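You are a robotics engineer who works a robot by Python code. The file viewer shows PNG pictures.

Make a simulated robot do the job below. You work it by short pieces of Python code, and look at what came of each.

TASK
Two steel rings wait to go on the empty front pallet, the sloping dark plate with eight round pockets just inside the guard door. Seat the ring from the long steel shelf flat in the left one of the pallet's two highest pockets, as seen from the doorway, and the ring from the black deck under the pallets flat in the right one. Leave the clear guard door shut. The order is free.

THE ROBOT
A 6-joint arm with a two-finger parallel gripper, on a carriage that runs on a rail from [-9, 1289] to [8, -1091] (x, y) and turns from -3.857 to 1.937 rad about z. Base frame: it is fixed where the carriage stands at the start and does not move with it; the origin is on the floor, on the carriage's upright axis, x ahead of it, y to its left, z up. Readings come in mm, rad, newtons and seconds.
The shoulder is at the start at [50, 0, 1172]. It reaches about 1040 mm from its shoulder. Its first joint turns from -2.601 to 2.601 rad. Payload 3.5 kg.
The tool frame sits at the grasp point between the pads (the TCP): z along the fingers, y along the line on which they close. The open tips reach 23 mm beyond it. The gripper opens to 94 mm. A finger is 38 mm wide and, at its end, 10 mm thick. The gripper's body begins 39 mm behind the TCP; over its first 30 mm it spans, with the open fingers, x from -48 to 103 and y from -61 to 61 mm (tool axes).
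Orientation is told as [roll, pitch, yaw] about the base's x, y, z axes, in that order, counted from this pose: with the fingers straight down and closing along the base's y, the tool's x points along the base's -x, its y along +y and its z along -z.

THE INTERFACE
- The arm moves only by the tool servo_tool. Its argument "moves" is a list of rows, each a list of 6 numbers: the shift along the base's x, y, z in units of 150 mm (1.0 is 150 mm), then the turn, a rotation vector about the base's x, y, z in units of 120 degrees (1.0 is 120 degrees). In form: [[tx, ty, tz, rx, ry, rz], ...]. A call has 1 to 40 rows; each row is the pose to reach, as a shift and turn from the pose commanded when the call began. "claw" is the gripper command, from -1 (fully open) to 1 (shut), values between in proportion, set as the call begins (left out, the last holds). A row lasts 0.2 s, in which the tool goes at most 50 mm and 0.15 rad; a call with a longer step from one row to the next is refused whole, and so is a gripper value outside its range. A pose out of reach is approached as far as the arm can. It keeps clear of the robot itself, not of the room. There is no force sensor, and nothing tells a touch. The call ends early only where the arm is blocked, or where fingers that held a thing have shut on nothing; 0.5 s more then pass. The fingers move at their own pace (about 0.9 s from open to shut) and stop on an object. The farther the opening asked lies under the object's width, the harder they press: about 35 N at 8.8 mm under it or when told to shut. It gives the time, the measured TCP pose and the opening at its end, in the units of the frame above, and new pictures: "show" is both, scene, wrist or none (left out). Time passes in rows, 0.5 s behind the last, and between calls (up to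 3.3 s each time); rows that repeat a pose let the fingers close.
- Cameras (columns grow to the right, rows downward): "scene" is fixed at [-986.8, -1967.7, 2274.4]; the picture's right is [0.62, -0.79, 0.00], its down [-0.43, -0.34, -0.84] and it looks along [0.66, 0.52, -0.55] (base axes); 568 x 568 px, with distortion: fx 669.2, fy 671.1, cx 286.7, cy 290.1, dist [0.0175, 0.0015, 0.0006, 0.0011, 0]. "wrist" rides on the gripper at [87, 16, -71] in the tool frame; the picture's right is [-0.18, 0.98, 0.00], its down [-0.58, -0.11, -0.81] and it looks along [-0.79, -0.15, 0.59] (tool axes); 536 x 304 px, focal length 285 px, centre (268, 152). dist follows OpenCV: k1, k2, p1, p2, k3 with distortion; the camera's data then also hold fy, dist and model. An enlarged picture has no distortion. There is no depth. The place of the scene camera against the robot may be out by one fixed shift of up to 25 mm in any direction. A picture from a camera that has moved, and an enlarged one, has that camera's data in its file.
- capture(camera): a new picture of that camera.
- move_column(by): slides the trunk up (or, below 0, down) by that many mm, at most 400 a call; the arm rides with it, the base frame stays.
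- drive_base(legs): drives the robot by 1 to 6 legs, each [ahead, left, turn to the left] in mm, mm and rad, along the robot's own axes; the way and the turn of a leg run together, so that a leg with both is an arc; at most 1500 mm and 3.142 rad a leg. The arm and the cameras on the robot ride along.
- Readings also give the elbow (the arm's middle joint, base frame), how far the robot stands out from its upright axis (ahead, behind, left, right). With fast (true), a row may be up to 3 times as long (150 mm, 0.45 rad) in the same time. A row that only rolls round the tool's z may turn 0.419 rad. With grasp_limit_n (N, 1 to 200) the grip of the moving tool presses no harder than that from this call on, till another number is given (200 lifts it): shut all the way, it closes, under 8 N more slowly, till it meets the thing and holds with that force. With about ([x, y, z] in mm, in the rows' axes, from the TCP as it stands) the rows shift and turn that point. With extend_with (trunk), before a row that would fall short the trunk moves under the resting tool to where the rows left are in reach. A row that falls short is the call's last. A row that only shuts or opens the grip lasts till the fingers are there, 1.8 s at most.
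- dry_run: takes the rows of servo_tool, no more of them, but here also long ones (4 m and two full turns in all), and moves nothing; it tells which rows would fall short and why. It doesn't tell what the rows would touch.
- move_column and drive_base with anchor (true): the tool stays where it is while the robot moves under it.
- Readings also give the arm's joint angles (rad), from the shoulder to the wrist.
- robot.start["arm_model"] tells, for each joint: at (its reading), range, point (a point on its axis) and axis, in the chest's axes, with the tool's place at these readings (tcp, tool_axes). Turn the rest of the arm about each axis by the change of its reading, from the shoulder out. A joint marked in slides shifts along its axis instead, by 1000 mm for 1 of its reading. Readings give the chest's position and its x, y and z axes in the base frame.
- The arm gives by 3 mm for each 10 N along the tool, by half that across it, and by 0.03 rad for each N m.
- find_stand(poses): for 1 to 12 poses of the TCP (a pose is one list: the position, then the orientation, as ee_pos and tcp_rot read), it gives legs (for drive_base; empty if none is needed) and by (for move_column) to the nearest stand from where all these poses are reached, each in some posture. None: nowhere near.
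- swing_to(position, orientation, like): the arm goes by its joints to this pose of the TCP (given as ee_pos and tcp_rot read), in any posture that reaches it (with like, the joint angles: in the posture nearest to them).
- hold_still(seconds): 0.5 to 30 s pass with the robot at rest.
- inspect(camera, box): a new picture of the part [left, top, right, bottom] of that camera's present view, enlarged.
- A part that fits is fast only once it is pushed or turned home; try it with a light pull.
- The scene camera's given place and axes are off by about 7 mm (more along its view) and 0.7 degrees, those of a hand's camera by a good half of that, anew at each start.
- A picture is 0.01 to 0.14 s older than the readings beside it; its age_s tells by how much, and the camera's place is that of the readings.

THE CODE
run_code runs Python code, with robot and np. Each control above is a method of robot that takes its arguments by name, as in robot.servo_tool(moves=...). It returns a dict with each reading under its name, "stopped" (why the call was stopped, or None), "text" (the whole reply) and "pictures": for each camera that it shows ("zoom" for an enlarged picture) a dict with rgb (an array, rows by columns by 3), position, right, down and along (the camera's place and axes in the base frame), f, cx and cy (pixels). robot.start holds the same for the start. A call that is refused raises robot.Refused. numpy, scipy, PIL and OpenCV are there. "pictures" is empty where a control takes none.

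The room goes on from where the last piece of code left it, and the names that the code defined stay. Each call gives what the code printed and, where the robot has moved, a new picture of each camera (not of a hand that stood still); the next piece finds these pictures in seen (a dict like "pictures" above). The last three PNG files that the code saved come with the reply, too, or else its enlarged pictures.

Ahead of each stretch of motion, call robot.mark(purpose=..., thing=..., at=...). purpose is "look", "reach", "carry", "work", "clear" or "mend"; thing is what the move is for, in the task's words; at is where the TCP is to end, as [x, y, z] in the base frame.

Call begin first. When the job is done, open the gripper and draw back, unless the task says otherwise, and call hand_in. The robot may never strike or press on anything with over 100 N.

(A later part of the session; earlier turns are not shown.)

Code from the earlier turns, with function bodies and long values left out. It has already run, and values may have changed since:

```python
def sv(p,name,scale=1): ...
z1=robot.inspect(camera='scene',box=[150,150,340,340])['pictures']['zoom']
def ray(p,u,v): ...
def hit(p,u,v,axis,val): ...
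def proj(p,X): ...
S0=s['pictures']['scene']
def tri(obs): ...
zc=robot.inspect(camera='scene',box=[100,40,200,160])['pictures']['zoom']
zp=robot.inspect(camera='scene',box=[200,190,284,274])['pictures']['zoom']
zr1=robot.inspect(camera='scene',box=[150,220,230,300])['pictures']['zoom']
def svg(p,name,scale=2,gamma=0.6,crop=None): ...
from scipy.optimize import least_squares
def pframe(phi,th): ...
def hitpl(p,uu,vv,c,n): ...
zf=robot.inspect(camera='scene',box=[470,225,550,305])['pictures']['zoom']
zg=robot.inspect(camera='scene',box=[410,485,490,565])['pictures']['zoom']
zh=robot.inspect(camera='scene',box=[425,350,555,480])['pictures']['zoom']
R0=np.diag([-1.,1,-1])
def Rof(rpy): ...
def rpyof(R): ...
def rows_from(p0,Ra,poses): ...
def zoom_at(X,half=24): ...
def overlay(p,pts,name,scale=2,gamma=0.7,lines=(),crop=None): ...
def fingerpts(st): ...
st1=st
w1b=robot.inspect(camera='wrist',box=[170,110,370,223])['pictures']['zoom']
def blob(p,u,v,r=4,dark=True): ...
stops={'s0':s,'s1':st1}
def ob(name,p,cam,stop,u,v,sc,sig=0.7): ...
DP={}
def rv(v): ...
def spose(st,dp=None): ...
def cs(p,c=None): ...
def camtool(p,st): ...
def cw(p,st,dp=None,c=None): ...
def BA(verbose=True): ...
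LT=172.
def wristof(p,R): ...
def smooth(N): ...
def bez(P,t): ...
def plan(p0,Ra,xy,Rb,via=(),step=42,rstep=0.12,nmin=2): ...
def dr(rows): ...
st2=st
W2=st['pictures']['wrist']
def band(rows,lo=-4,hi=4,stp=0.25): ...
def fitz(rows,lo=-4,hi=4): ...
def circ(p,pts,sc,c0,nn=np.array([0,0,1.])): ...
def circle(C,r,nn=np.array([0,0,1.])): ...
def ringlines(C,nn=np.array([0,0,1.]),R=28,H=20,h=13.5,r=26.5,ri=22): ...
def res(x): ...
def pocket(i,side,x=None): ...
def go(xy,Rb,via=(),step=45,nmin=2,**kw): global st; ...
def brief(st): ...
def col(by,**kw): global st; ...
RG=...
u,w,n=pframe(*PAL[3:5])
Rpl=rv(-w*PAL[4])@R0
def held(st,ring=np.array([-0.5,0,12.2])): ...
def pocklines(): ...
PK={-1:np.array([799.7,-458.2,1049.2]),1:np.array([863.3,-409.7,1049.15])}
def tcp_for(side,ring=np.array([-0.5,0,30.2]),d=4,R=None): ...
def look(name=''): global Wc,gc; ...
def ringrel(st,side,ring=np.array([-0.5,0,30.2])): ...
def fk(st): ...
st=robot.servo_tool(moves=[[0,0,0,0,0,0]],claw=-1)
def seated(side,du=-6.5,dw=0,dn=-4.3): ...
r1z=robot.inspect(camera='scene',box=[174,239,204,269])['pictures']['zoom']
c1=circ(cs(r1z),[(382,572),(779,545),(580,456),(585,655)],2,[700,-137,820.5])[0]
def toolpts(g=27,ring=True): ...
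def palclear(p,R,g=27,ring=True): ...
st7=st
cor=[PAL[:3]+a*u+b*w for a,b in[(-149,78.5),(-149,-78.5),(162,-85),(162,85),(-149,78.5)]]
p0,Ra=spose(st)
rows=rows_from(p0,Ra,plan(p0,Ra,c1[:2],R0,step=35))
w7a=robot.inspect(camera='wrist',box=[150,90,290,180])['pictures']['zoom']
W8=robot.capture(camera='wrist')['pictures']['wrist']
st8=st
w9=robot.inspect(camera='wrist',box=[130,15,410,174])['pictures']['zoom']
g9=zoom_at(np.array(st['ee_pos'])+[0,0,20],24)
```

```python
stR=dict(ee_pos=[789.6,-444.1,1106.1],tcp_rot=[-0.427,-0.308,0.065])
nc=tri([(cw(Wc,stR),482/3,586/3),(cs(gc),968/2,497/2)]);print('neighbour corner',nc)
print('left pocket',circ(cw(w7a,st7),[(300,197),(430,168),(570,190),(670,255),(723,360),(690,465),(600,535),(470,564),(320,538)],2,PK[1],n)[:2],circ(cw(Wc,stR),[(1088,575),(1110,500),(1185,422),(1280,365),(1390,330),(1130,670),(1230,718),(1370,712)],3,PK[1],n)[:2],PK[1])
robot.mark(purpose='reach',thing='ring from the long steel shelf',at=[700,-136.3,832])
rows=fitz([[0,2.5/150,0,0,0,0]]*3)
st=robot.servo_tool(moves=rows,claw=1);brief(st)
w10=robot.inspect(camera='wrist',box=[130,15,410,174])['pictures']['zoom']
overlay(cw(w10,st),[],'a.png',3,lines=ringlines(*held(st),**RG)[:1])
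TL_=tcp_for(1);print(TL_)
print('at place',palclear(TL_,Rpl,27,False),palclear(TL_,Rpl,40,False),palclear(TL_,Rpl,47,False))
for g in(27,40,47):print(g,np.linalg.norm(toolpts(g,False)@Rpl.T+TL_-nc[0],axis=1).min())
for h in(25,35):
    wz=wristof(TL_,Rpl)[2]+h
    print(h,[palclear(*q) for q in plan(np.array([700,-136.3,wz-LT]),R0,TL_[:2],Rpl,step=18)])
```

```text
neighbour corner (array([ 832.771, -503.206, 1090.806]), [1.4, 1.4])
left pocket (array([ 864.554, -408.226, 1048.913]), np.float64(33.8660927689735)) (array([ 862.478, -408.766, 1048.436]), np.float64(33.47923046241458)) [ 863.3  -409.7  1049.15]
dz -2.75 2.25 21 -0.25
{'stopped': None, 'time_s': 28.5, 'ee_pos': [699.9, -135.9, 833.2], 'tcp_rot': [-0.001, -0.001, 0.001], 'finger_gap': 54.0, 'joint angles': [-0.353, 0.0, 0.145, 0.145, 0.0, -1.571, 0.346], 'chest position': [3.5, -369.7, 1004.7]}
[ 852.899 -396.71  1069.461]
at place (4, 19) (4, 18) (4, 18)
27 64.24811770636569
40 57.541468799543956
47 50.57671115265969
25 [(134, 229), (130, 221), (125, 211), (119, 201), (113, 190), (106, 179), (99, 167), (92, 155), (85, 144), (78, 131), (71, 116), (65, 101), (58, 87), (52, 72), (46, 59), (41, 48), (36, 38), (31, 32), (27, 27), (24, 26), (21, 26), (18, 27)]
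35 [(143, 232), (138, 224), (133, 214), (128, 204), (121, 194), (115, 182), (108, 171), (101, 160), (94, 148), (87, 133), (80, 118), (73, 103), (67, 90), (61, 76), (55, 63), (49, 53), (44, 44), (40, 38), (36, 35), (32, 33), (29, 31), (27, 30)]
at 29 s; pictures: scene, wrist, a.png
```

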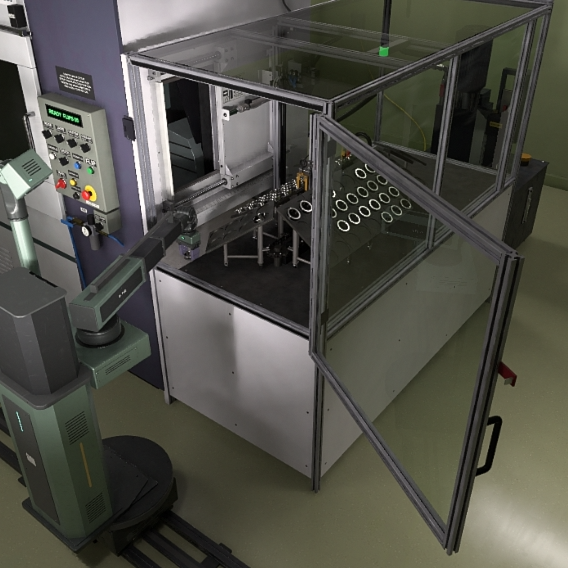

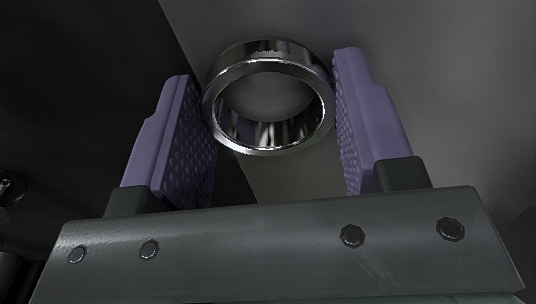

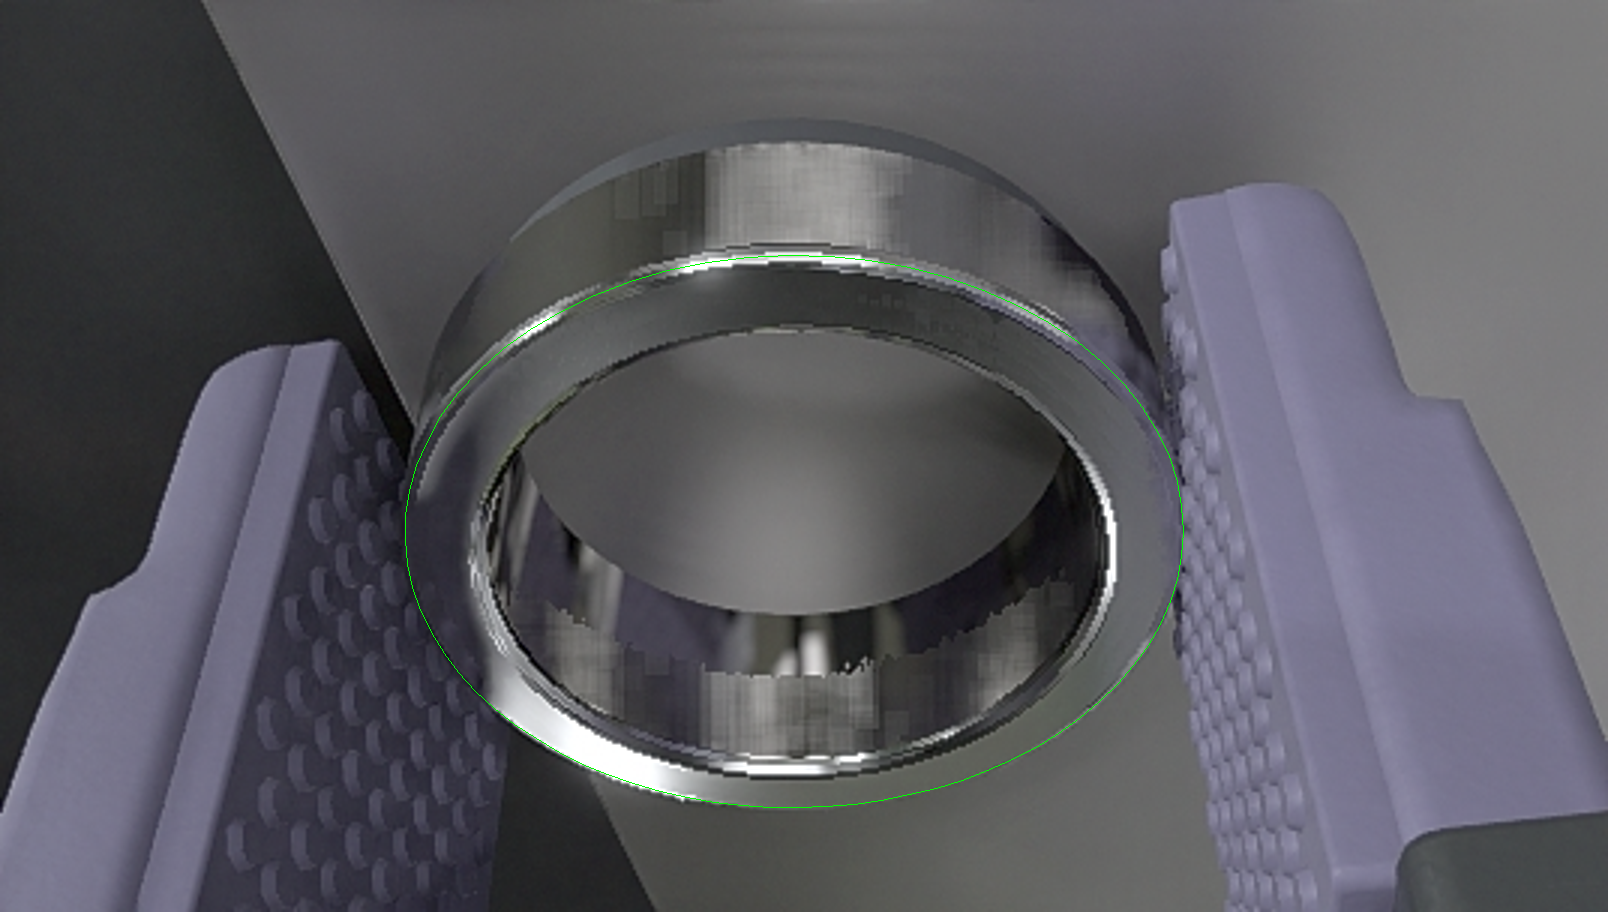

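```python
lc=tri([(cw(W8,st8),788/3,455/3),(cs(zp),408/2,357/2)]);print('left neighbour corner',lc)
assert lc[0][0]>890
PK[1]=np.array([863.5,-409.0,1048.9]);TL_=tcp_for(1);print(TL_)
def go(xy,Rb,via=(),step=38,nmin=2,bias=0,**kw):
    global st
    p0,Ra=spose(st);p0=(p0+fk(st)[0])/2
    rows=fitz(rows_from(p0,Ra,plan(p0,Ra,xy,Rb,via=via,step=step,nmin=nmin)),-5,5)
    for r in rows:r[2]+=bias/150
    st=robot.servo_tool(moves=rows,**kw); brief(st); return st
robot.mark(purpose='carry',thing='ring from the long steel shelf',at=[float(x) for x in TL_])
col(wristof(TL_,Rpl)[2]+35-1004.6)
assert st['finger_gap']>50
go(TL_[:2],Rpl,step=36,bias=-1.0)
look();print(ringrel(st,1),fk(st)[0])
```

```text
left neighbour corner (array([ 910.313, -186.202,  927.982]), [0.8, 0.8])
[ 853.099 -396.01  1069.211]
{'stopped': None, 'time_s': 31.7, 'ee_pos': [701.3, -138.2, 1082.1], 'tcp_rot': [-0.001, -0.001, 0.001], 'finger_gap': 54.0, 'joint angles': [-0.353, 0.0, 0.145, 0.145, 0.0, -1.571, 0.346], 'chest position': [3.2, -369.5, 1254.4]}
dz -1.0 1.75 12 0.375
{'stopped': None, 'time_s': 34.9, 'ee_pos': [853.3, -394.1, 1104.0], 'tcp_rot': [-0.425, -0.305, 0.063], 'finger_gap': 54.0, 'joint angles': [-0.065, 0.0, 0.176, 0.176, -0.442, -1.292, 0.126], 'chest position': [3.4, -370.3, 1253.7]}
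cam in tool [ 86.538  14.145 -72.095]
[12.004  1.28  26.557] [ 855.43  -394.611 1104.197]
at 35 s; pictures: scene, wrist, a.png, b.png
```

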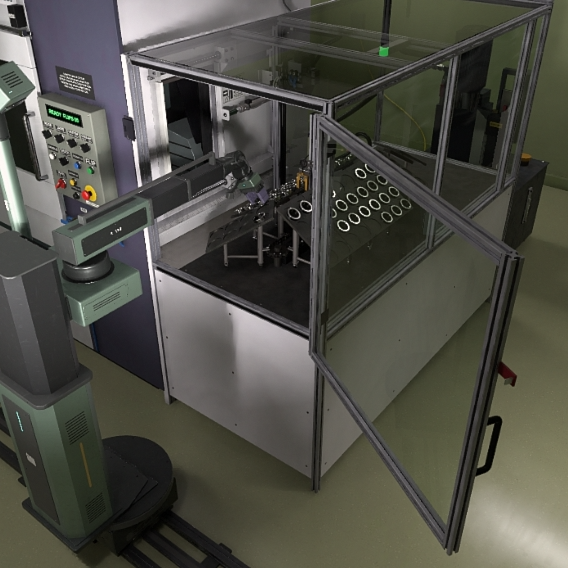

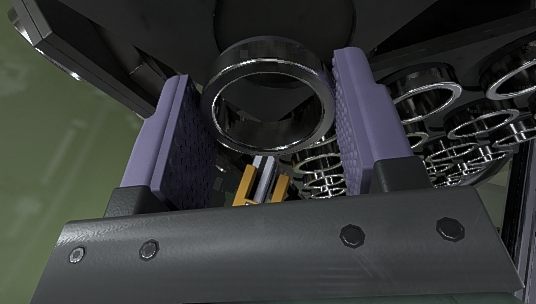

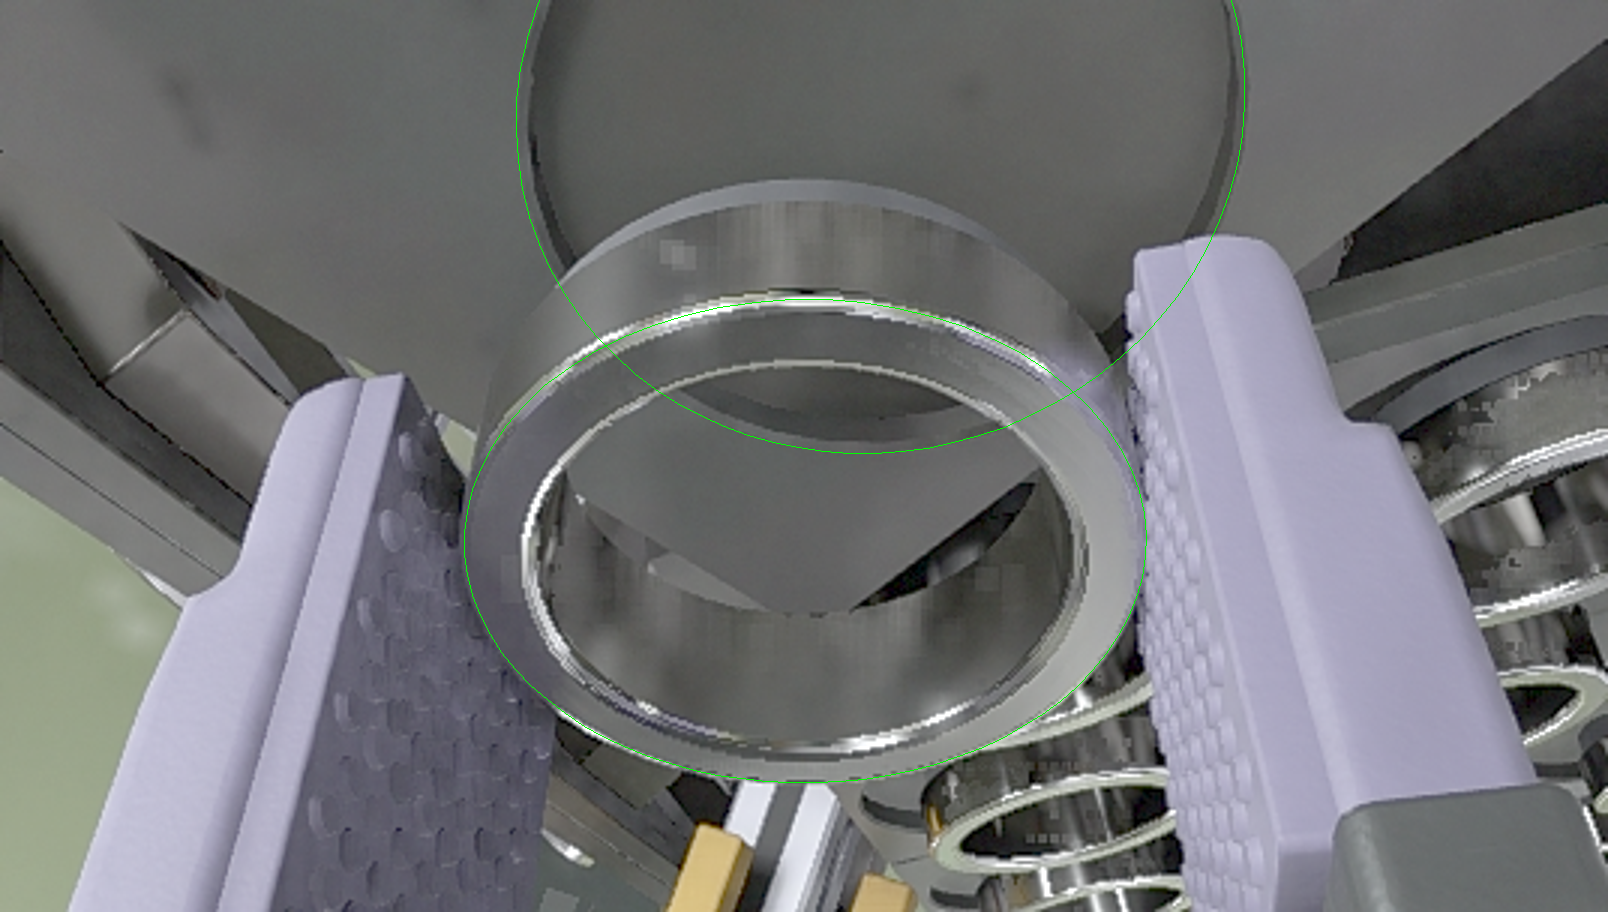

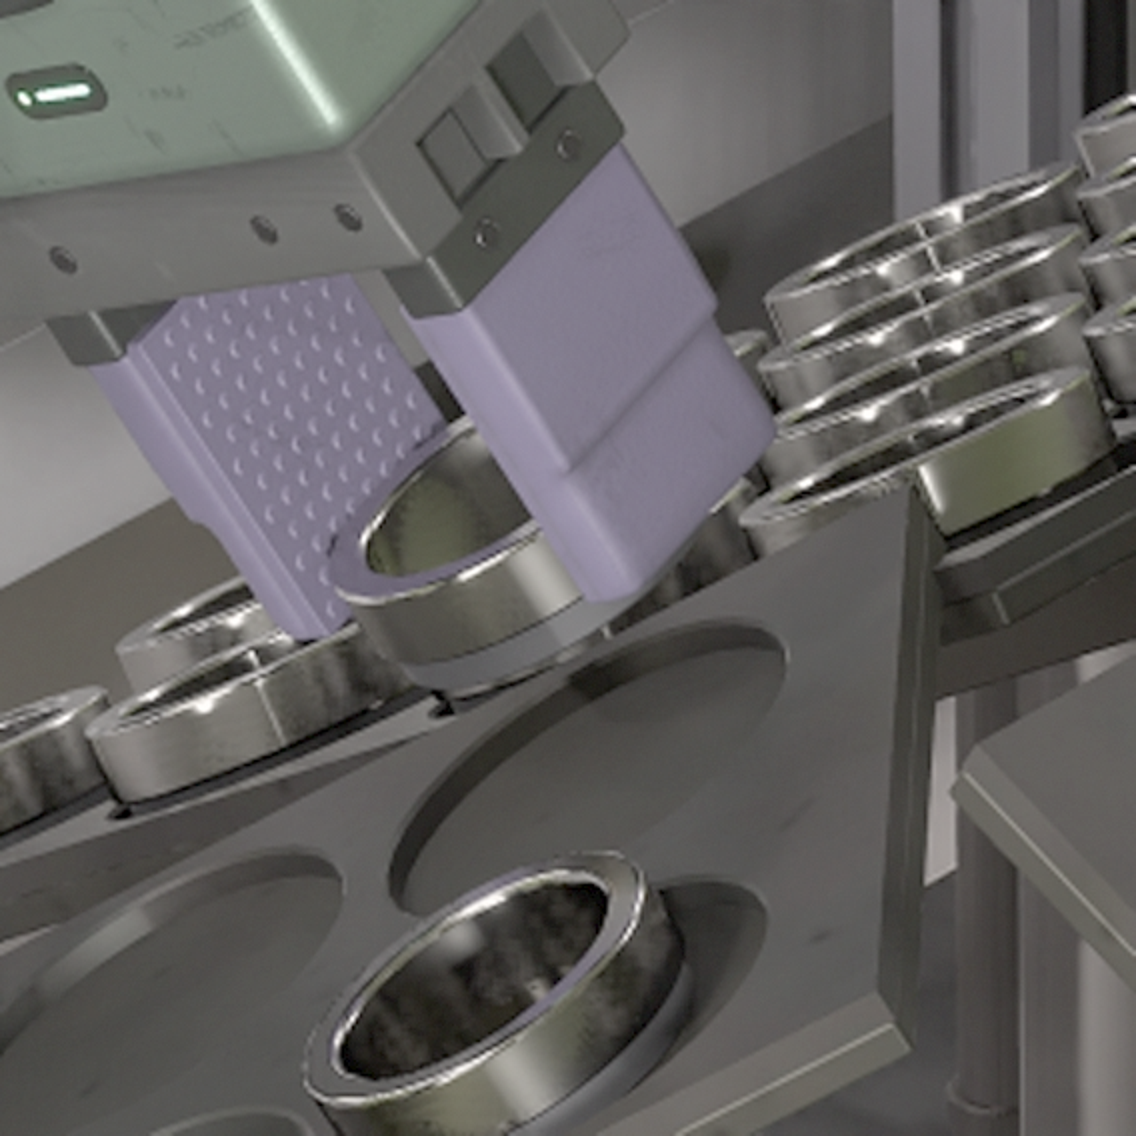

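```python
robot.mark(purpose='carry',thing='ring from the long steel shelf',at=[853.5,-394.5,1069])
col(-35.3);look();print(ringrel(st,1),fk(st)[0])
```

```text
{'stopped': None, 'time_s': 36.0, 'ee_pos': [853.6, -393.9, 1069.9], 'tcp_rot': [-0.425, -0.305, 0.063], 'finger_gap': 54.0, 'joint angles': [-0.065, 0.0, 0.176, 0.176, -0.442, -1.292, 0.126], 'chest position': [3.1, -369.8, 1218.7]}
cam in tool [ 87.167  13.909 -70.71 ]
[-4.968  1.64  -3.02 ] [ 855.145 -394.097 1069.28 ]
at 36 s; pictures: scene, wrist, a.png, b.png
```

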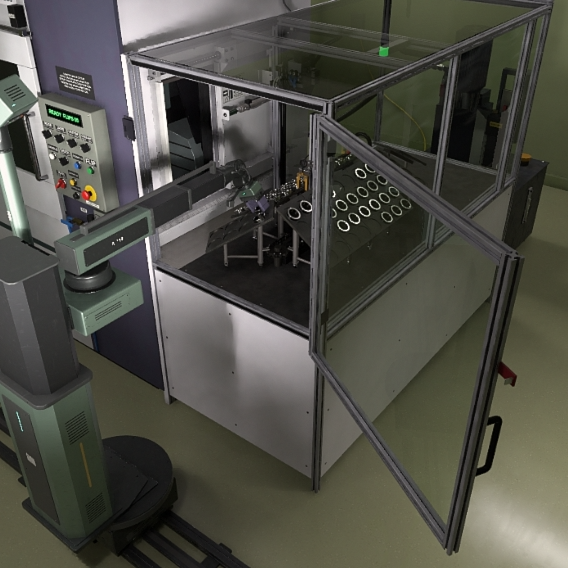

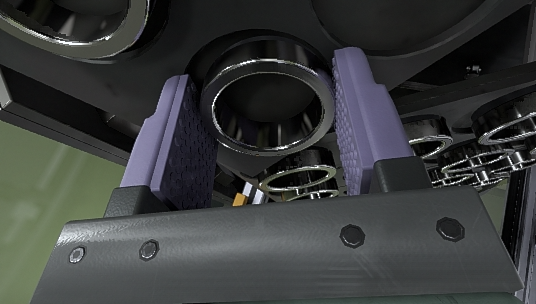

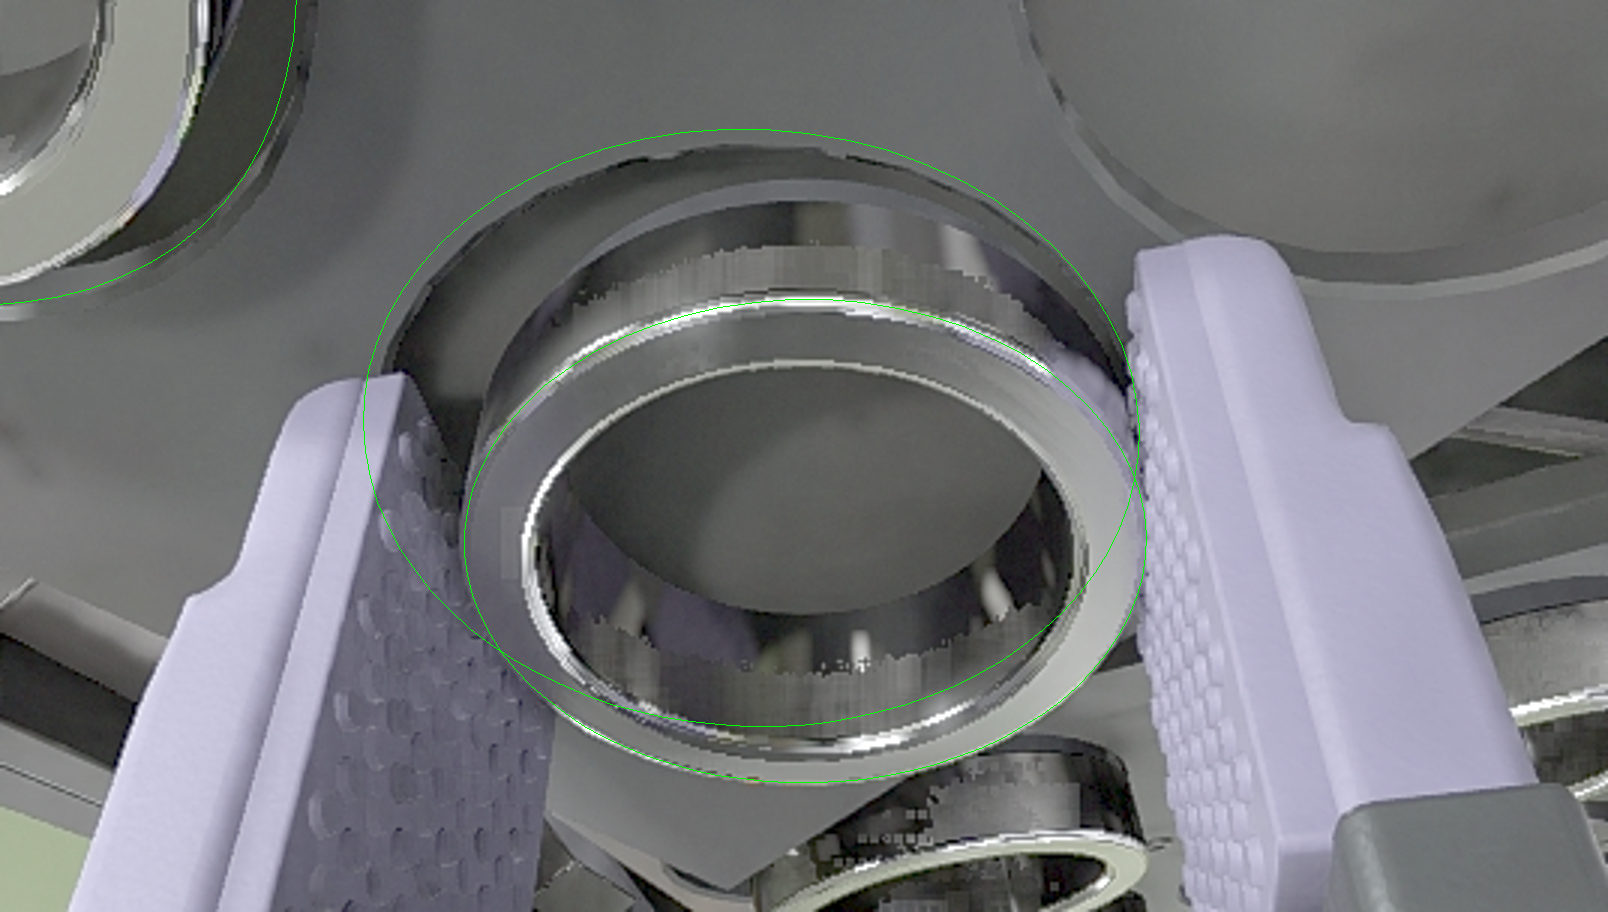

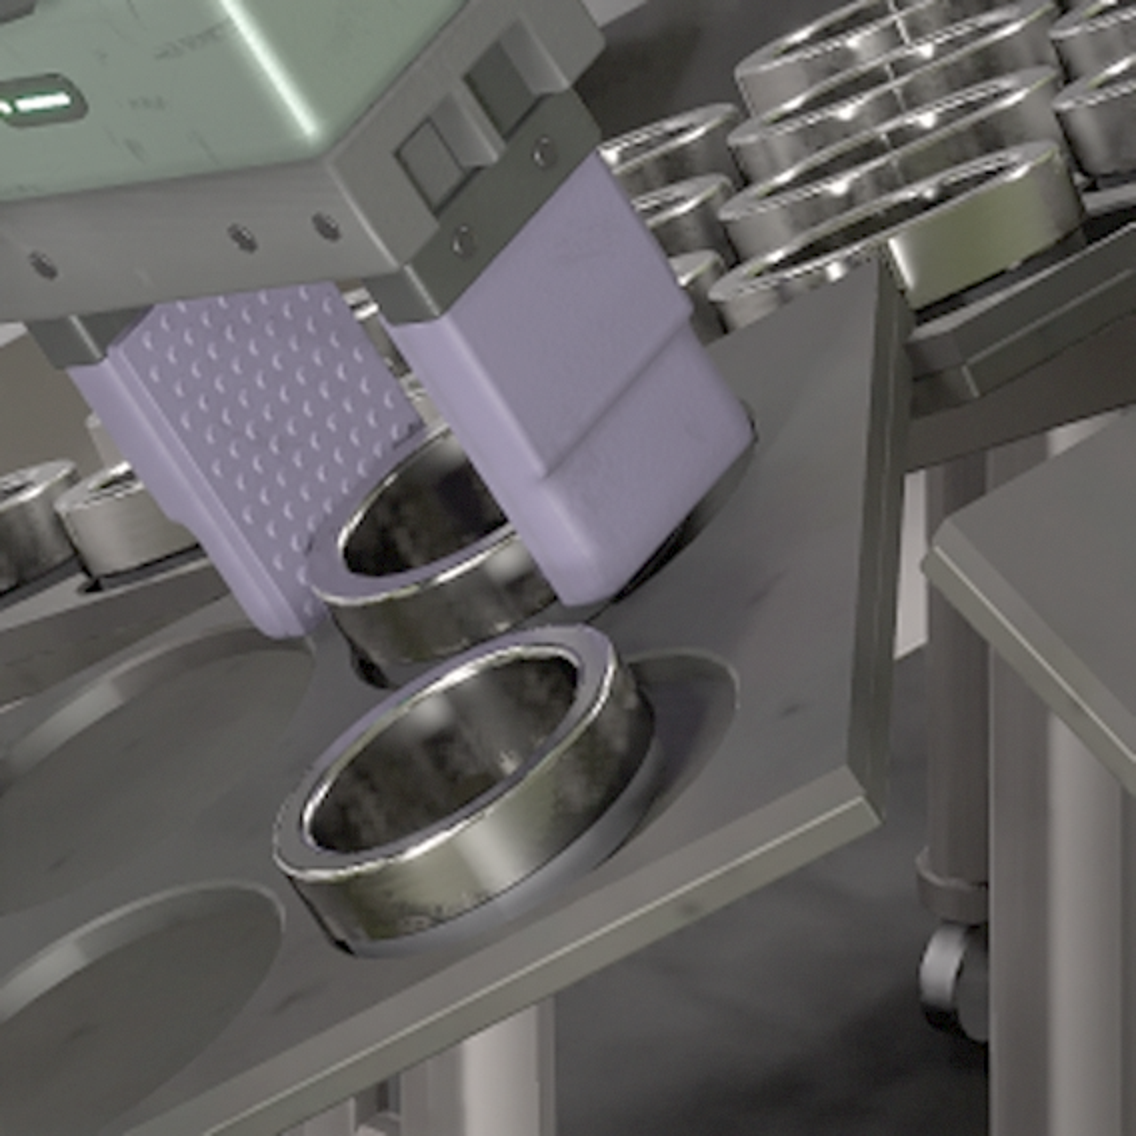

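```python
robot.mark(purpose='clear',thing='ring from the long steel shelf',at=[853.5,-394.5,1115])
st=robot.servo_tool(moves=[[0,0,0,0,0,0]],claw=-1);brief(st)
if st['finger_gap']>85: col(45)
look()
gc=zoom_at((PK[1]+PK[-1])/2+[0,0,10],18)
overlay(cs(gc),[],'b.png',2,0.6,lines=ringlines(seated(-1),n,**RG)[:1]+ringlines(seated(1),n,**RG)[:1])
overlay(cw(Wc,st),[],'a.png',3,0.5,lines=[circle(PK[1],33.7,n)]+ringlines(seated(1),n,**RG)[:1])
```

```text
{'stopped': None, 'time_s': 36.8, 'ee_pos': [853.6, -394.0, 1070.0], 'tcp_rot': [-0.425, -0.305, 0.063], 'finger_gap': 94.2, 'joint angles': [-0.065, 0.0, 0.176, 0.176, -0.442, -1.292, 0.126], 'chest position': [3.1, -369.7, 1218.8]}
{'stopped': None, 'time_s': 37.9, 'ee_pos': [854.7, -395.9, 1114.7], 'tcp_rot': [-0.425, -0.305, 0.063], 'finger_gap': 94.2, 'joint angles': [-0.065, 0.0, 0.176, 0.176, -0.442, -1.292, 0.126], 'chest position': [2.9, -370.2, 1263.2]}
cam in tool [ 88.077  17.472 -71.946]
at 38 s; pictures: scene, wrist, b.png, a.png
```

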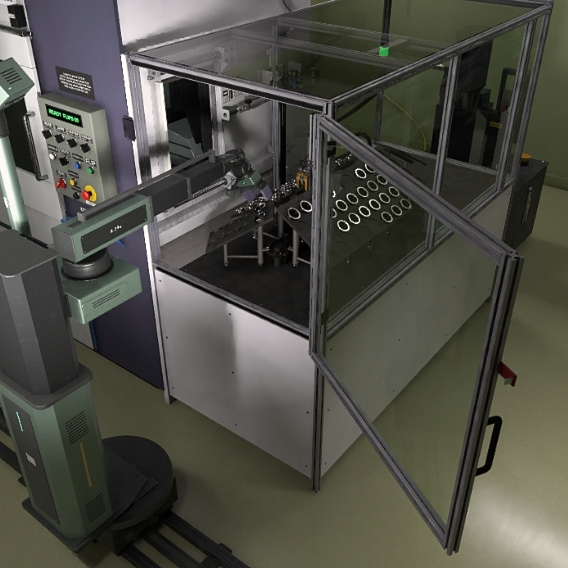

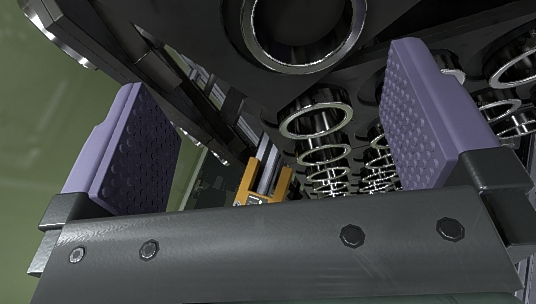

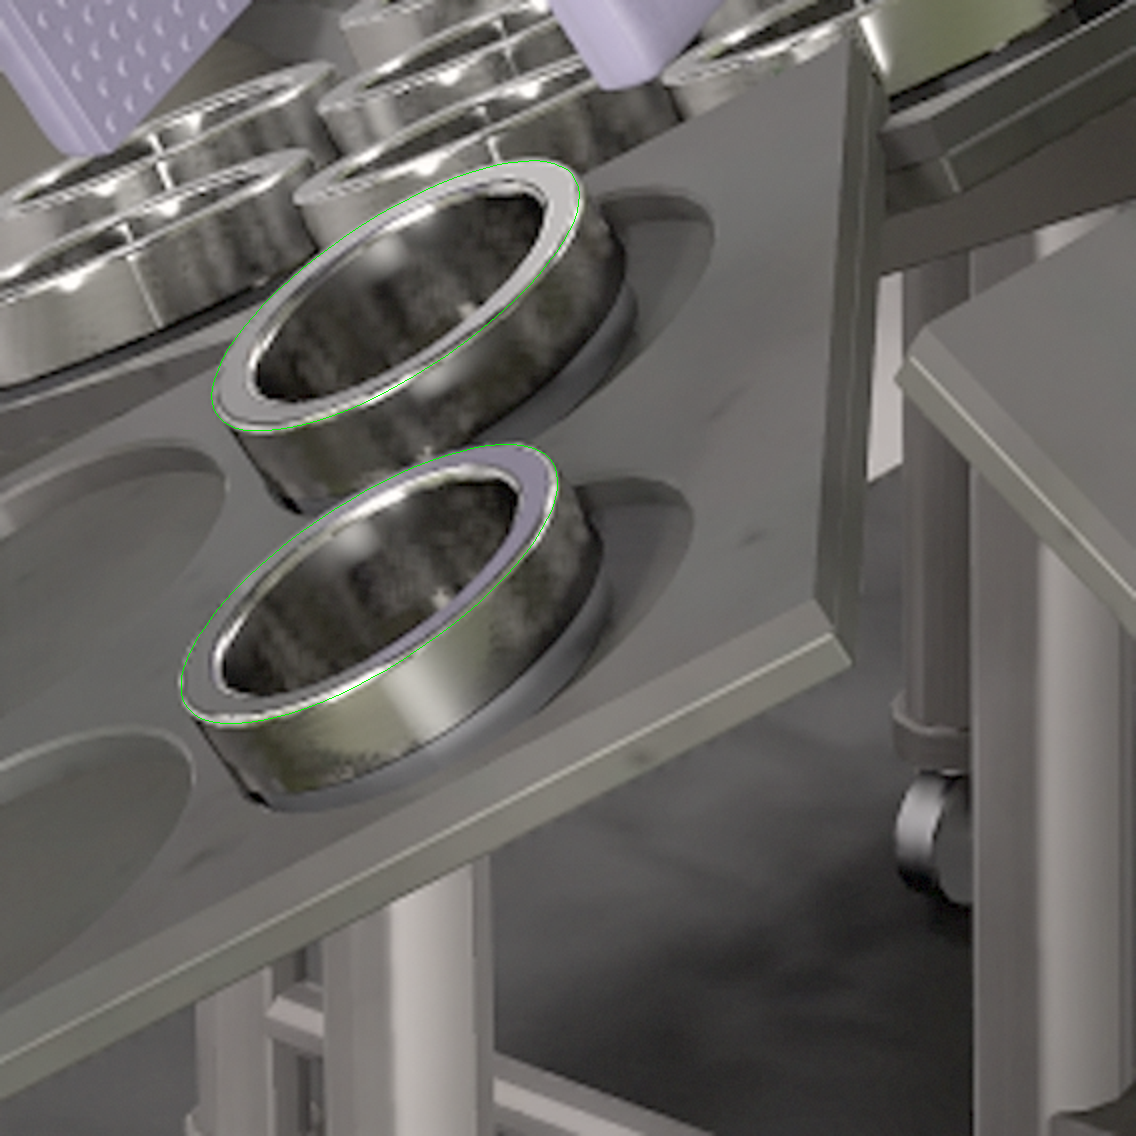

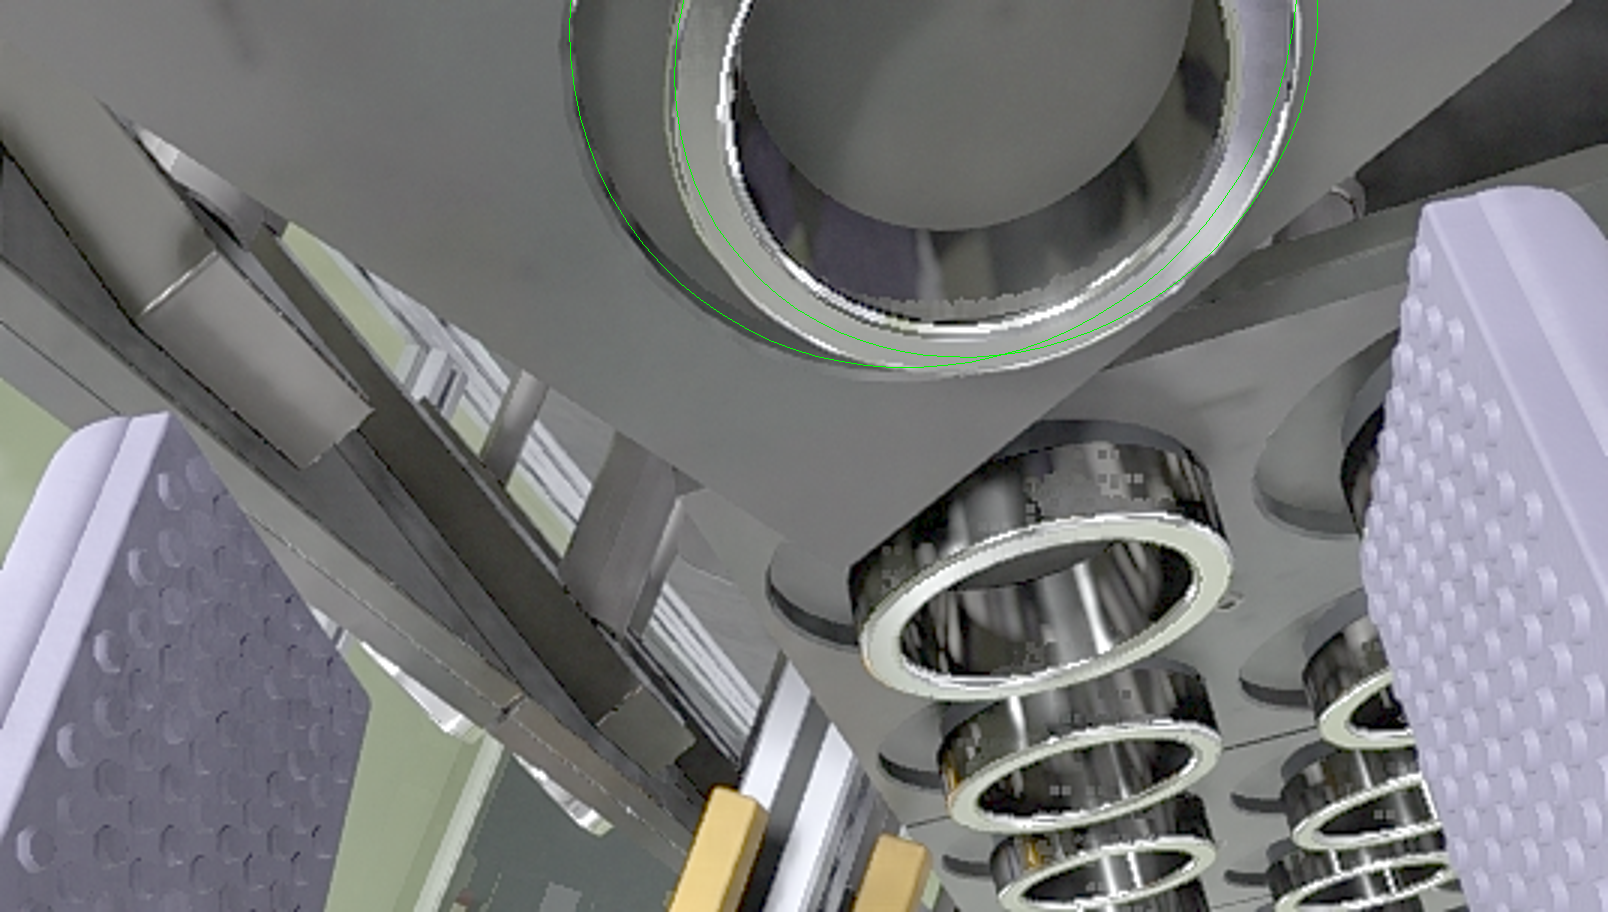

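```python
h1=robot.inspect(camera='scene',box=[298,95,358,155])['pictures']['zoom']
h2=robot.inspect(camera='scene',box=[290,303,350,363])['pictures']['zoom']
S1=robot.capture(camera='scene')['pictures']['scene']
rb=robot.inspect(camera='scene',box=[0,40,290,330])['pictures']['zoom']
svg(h1,'a.png');svg(h2,'b.png');svg(rb,'c.png')
```

```text
at 38 s; pictures: a.png, b.png, c.png
```

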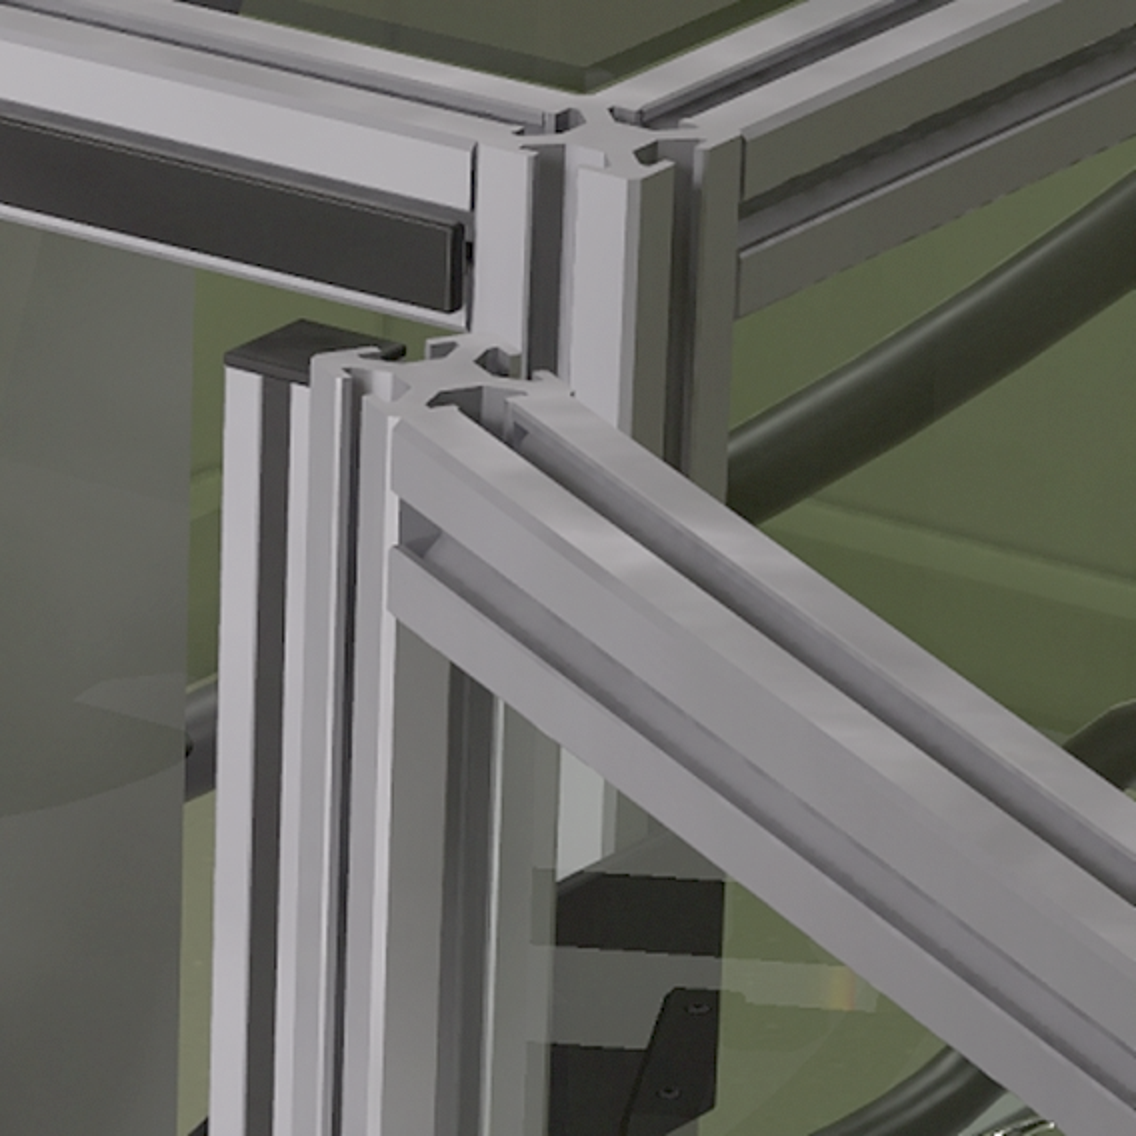

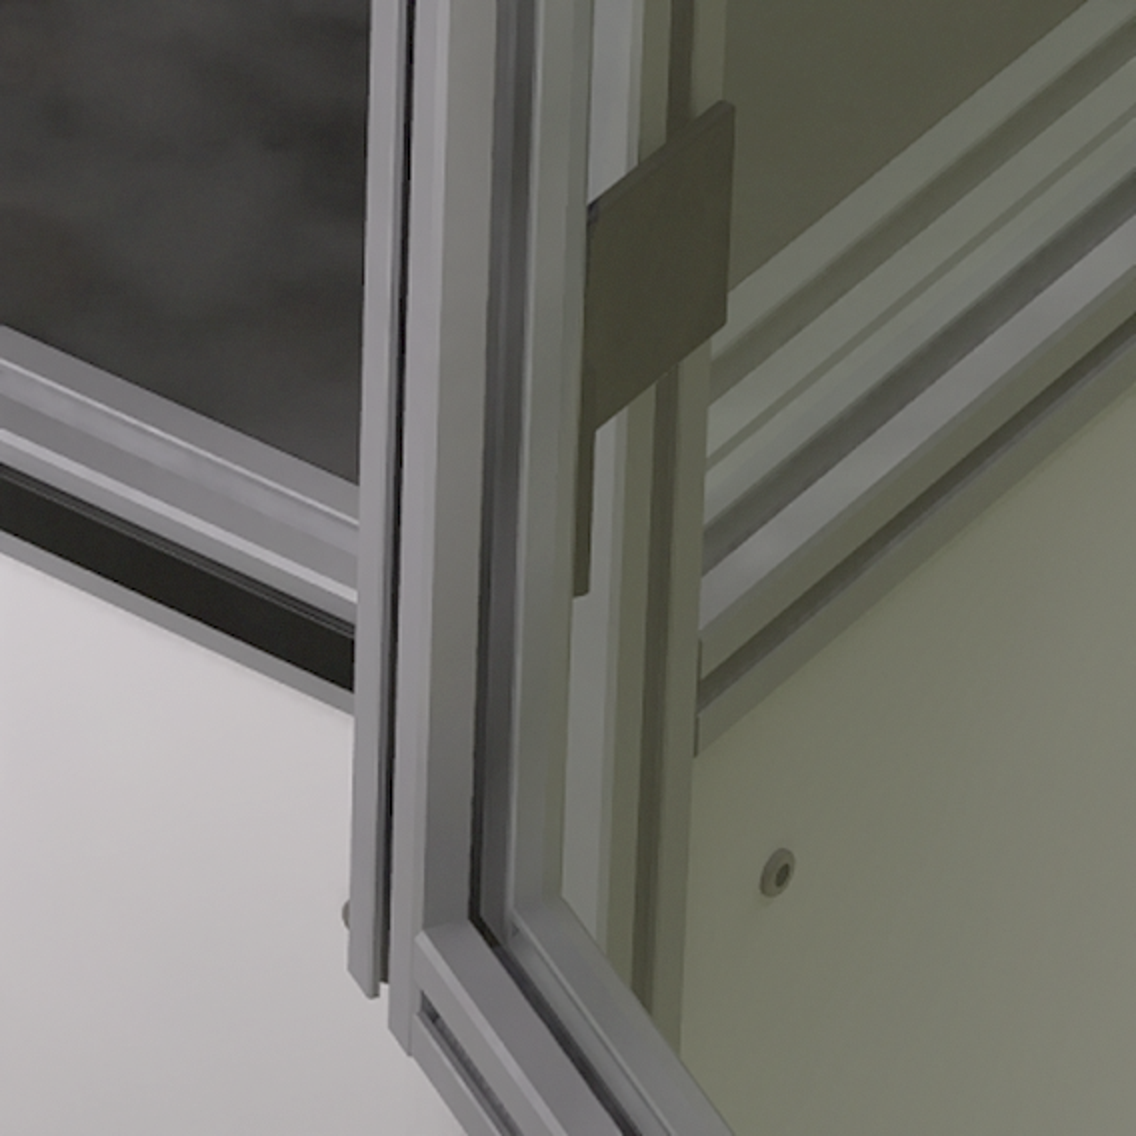

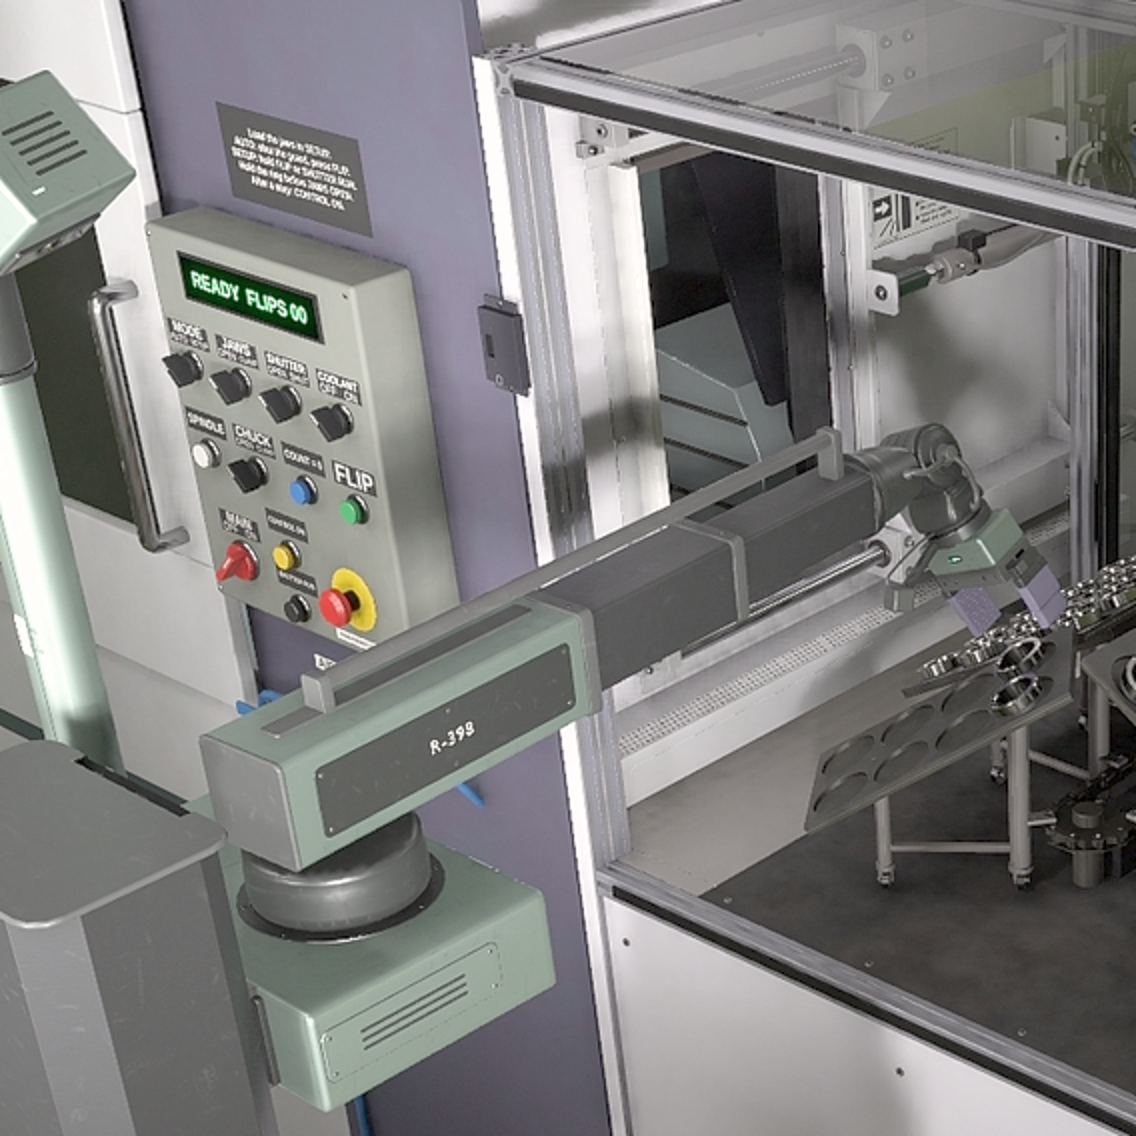

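```python
DO=[(cs(h1),2,[((312,357),(0,0,1)),((478,337),(0,1,1)),((400,420),(1,0,1)),((574,393),(1,1,1))]),
(cs(h2),2,[((348,968),(0,0,0)),((411,1058),(1,0,0))]),
(cs(zf),1.5,[((342,298),(2,0,1)),((447,377),(3,0,1)),((584,345),(3,1,1)),((478,267),(2,1,1))]),
(cs(zg),1.5,[((342,655),(2,0,0)),((412,752),(3,0,0)),((513,713),(3,1,0))]),
(cw(w1b,st1,DP['s1']),2,[((553,401),(0,0,0)),((480,392),(1,0,0))]),
(cw(W2,st2,DP['s2']),3,[((718,482),(0,0,0)),((668,473),(1,0,0))])]
def ab(th): return np.array([-np.sin(th),np.cos(th),0]),np.array([-np.cos(th),-np.sin(th),0])
def dres(x):
    a,b=ab(x[2]);r=[]
    for p,sc,l in DO:
        for uv,(i,j,k) in l:
            X=np.array([x[0],x[1],x[5+k]])+a*[0,x[4],x[3]-x[4],x[3]][i]+b*j*x[4]
            r+=list(proj(p,X)[0]-np.array(uv)/sc)
    return r
f=least_squares(dres,[560,-890,2.63,880,30,730,1630]);DX=f.x;print(DX,np.degrees(DX[2]),np.abs(f.fun).max())
a_,b_=ab(DX[2]);O=np.array([DX[0],DX[1],0])
def dl(X): return np.array([(X-O)@a_,(X-O)@b_,X[2]])
Wd=DX[3]
print('free stile centre',O+a_*(Wd-15)+b_*15)
for nm,uv in dict(htop=(640,610),hbot=(548,1035),hroot=(548,625),hrootb=(447,1068),hout=(676,625),hin=(605,645)).items():
    print(nm,dl(hitpl(cs(zh),uv[0]/2,uv[1]/2,O+a_*(Wd-15),a_)))
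for nm,uv in dict(k1=(655,105),k2=(792,230),k3=(770,322),k4=(637,190)).items():
    print(nm,dl(hitpl(cs(zh),uv[0]/2,uv[1]/2,O+b_*30,b_)))
print('post top',hit(cs(h1),632/2,178/2,0,579),hit(cs(h1),478/2,145/2,0,579),hit(cs(h1),743/2,137/2,1,-911.5))
for uv in[(735,106),(590,222),(725,323),(596,432),(588,596),(575,598)]:print('hinge plate',hit(cs(h2),uv[0]/2,uv[1]/2,1,-916))
print('switch',[hit(cs(zc),*uv,2,1370) for uv in[(165,415)]],[hit(cs(zc),*uv,0,560) for uv in[(165,415)]])
print('sill',hit(cs(zr1),32/2,603/2,2,800),hit(cs(h2),0,440/2,2,800),hit(cs(h2),355/2,603/2,2,800))
```

```text
[ 507.746 -906.25     2.626  855.767   28.377  782.302 1634.79 ] 150.43737480903886 4.3119858114329475
free stile centre [  105.98  -1644.964     0.   ]
htop [ 840.767   72.484 1203.953]
hbot [ 840.767   75.96  1047.717]
hroot [ 840.767   43.509 1209.587]
hrootb [ 840.767   43.579 1048.878]
hout [ 840.767   85.658 1193.865]
hin [ 840.767   63.678 1195.156]
k1 [ 850.786   30.    1388.138]
k2 [ 899.368   30.    1389.179]
k3 [ 899.582   30.    1362.145]
k4 [ 851.182   30.    1362.998]
post top [ 579.    -913.629 1644.839] [ 579.    -885.357 1644.221] [ 611.694 -911.5   1642.403]
hinge plate [ 608.188 -916.     924.8  ]
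hinge plate [ 562.7   -916.     924.326]
hinge plate [ 608.033 -916.     875.973]
hinge plate [ 567.116 -916.     874.754]
hinge plate [ 566.497 -916.     837.597]
hinge plate [ 562.283 -916.     839.652]
switch [array([ 574.312,   17.144, 1370.   ])] [array([ 560.   ,   -1.166, 1378.136])]
sill [575.699 -40.315 800.   ] [ 578.044 -770.192  800.   ] [ 578.57  -854.662  800.   ]
at 38 s; pictures: none, as the robot has not moved
```

```python
print(f.fun.reshape(-1,2))
print('free top by z',[(z,hit(cs(zf),463/1.5,322/1.5,2,z)) for z in(1625,1635,1645)])
print('free bottom by z',[(z,hit(cs(zg),428/1.5,684/1.5,2,z)) for z in(760,770,780,790)])
print('hinge top by z',[(z,hit(cs(h1),441/2,377/2,2,z)) for z in(1625,1635,1645)])
print('hinge bottom',tri([(cs(h2),348/2,968/2),(cw(w1b,st1,DP['s1']),553/2,401/2),(cw(W2,st2,DP['s2']),718/3,482/3)]),tri([(cs(h2),411/2,1058/2),(cw(w1b,st1,DP['s1']),480/2,392/2),(cw(W2,st2,DP['s2']),668/3,473/3)]))
ch=np.array(st['chest position'])
for nm,uv in dict(pf=(541,893),pb=(313,1015),pl=(420,835)).items(): print(nm,hit(cs(rb),uv[0]/2,uv[1]/2,2,ch[2]-110)-ch)
print('plat bottom',hit(cs(rb),556/2,982/2,1,ch[1]-110)-ch)
for nm,uv in dict(rear1=(200,737),rear2=(280,765),front=(590,612)).items(): print(nm,hit(cs(rb),uv[0]/2,uv[1]/2,2,ch[2]+48)-ch)
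for z in(1350,1380,1410):print(z,[hit(cs(rb),uv[0]/2,uv[1]/2,2,z)-ch for uv in[(232,838),(40,930),(35,733)]])
print('head',tri([(cs(rb),134/2,175/2),({**cs(st1['pictures']['scene']),'position':cs(S0)['position']+[0,0,ch[2]-1171]},37.5,115.5)])[0]-ch)
svg(st1['pictures']['scene'],'a.png',3,crop=(0,70,300,568))
```

```text
[[-0.221  0.318]
 [ 4.312 -1.715]
 [-3.829 -1.198]
 [-2.458 -0.02 ]
 [ 1.29   0.264]
 [ 1.443  0.65 ]
 [-0.327  0.874]
 [ 0.531  0.808]
 [ 0.561  0.34 ]
 [-0.731  0.513]
 [ 0.685 -0.573]
 [-0.713 -0.331]
 [ 0.108 -1.259]
 [-0.617  0.11 ]
 [-0.682 -1.41 ]
 [ 0.215 -0.493]
 [ 0.805 -0.458]]
free top by z [(1625, array([  122.173, -1640.199,  1625.   ])), (1635, array([  104.639, -1645.424,  1635.   ])), (1645, array([   87.106, -1650.649,  1645.   ]))]
free bottom by z [(760, array([  120.971, -1640.592,   760.   ])), (770, array([  113.61 , -1642.786,   770.   ])), (780, array([  106.249, -1644.979,   780.   ])), (790, array([   98.888, -1647.173,   790.   ]))]
hinge top by z [(1625, array([ 536.117, -909.825, 1625.   ])), (1635, array([ 511.982, -926.697, 1635.   ])), (1645, array([ 487.848, -943.569, 1645.   ]))]
hinge bottom (array([ 507.3  , -906.121,  782.918]), [0.3, 0.6, 0.7]) (array([ 492.573, -931.084,  783.921]), [0.4, 1.0, 0.7])
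pf [ 144.063 -131.119 -110.   ]
pb [ -77.336 -129.76  -110.   ]
pl [ 144.045   17.419 -110.   ]
plat bottom [ 162.693 -110.    -213.56 ]
rear1 [-24.885  31.699  48.   ]
rear2 [-14.867 -51.941  48.   ]
front [305.588 -36.854  48.   ]
1350 [array([-138.609, -174.826,   86.8  ]), array([-286.023, -175.823,   86.8  ]), array([-134.476,   63.757,   86.8  ])]
1380 [array([-166.598, -222.144,  116.8  ]), array([-309.11 , -223.107,  116.8  ]), array([-162.603,    8.505,  116.8  ])]
1410 [array([-194.588, -269.461,  146.8  ]), array([-332.198, -270.391,  146.8  ]), array([-190.73 ,  -46.746,  146.8  ])]
head [107.33  189.338 411.747]
at 38 s; pictures: a.png
```

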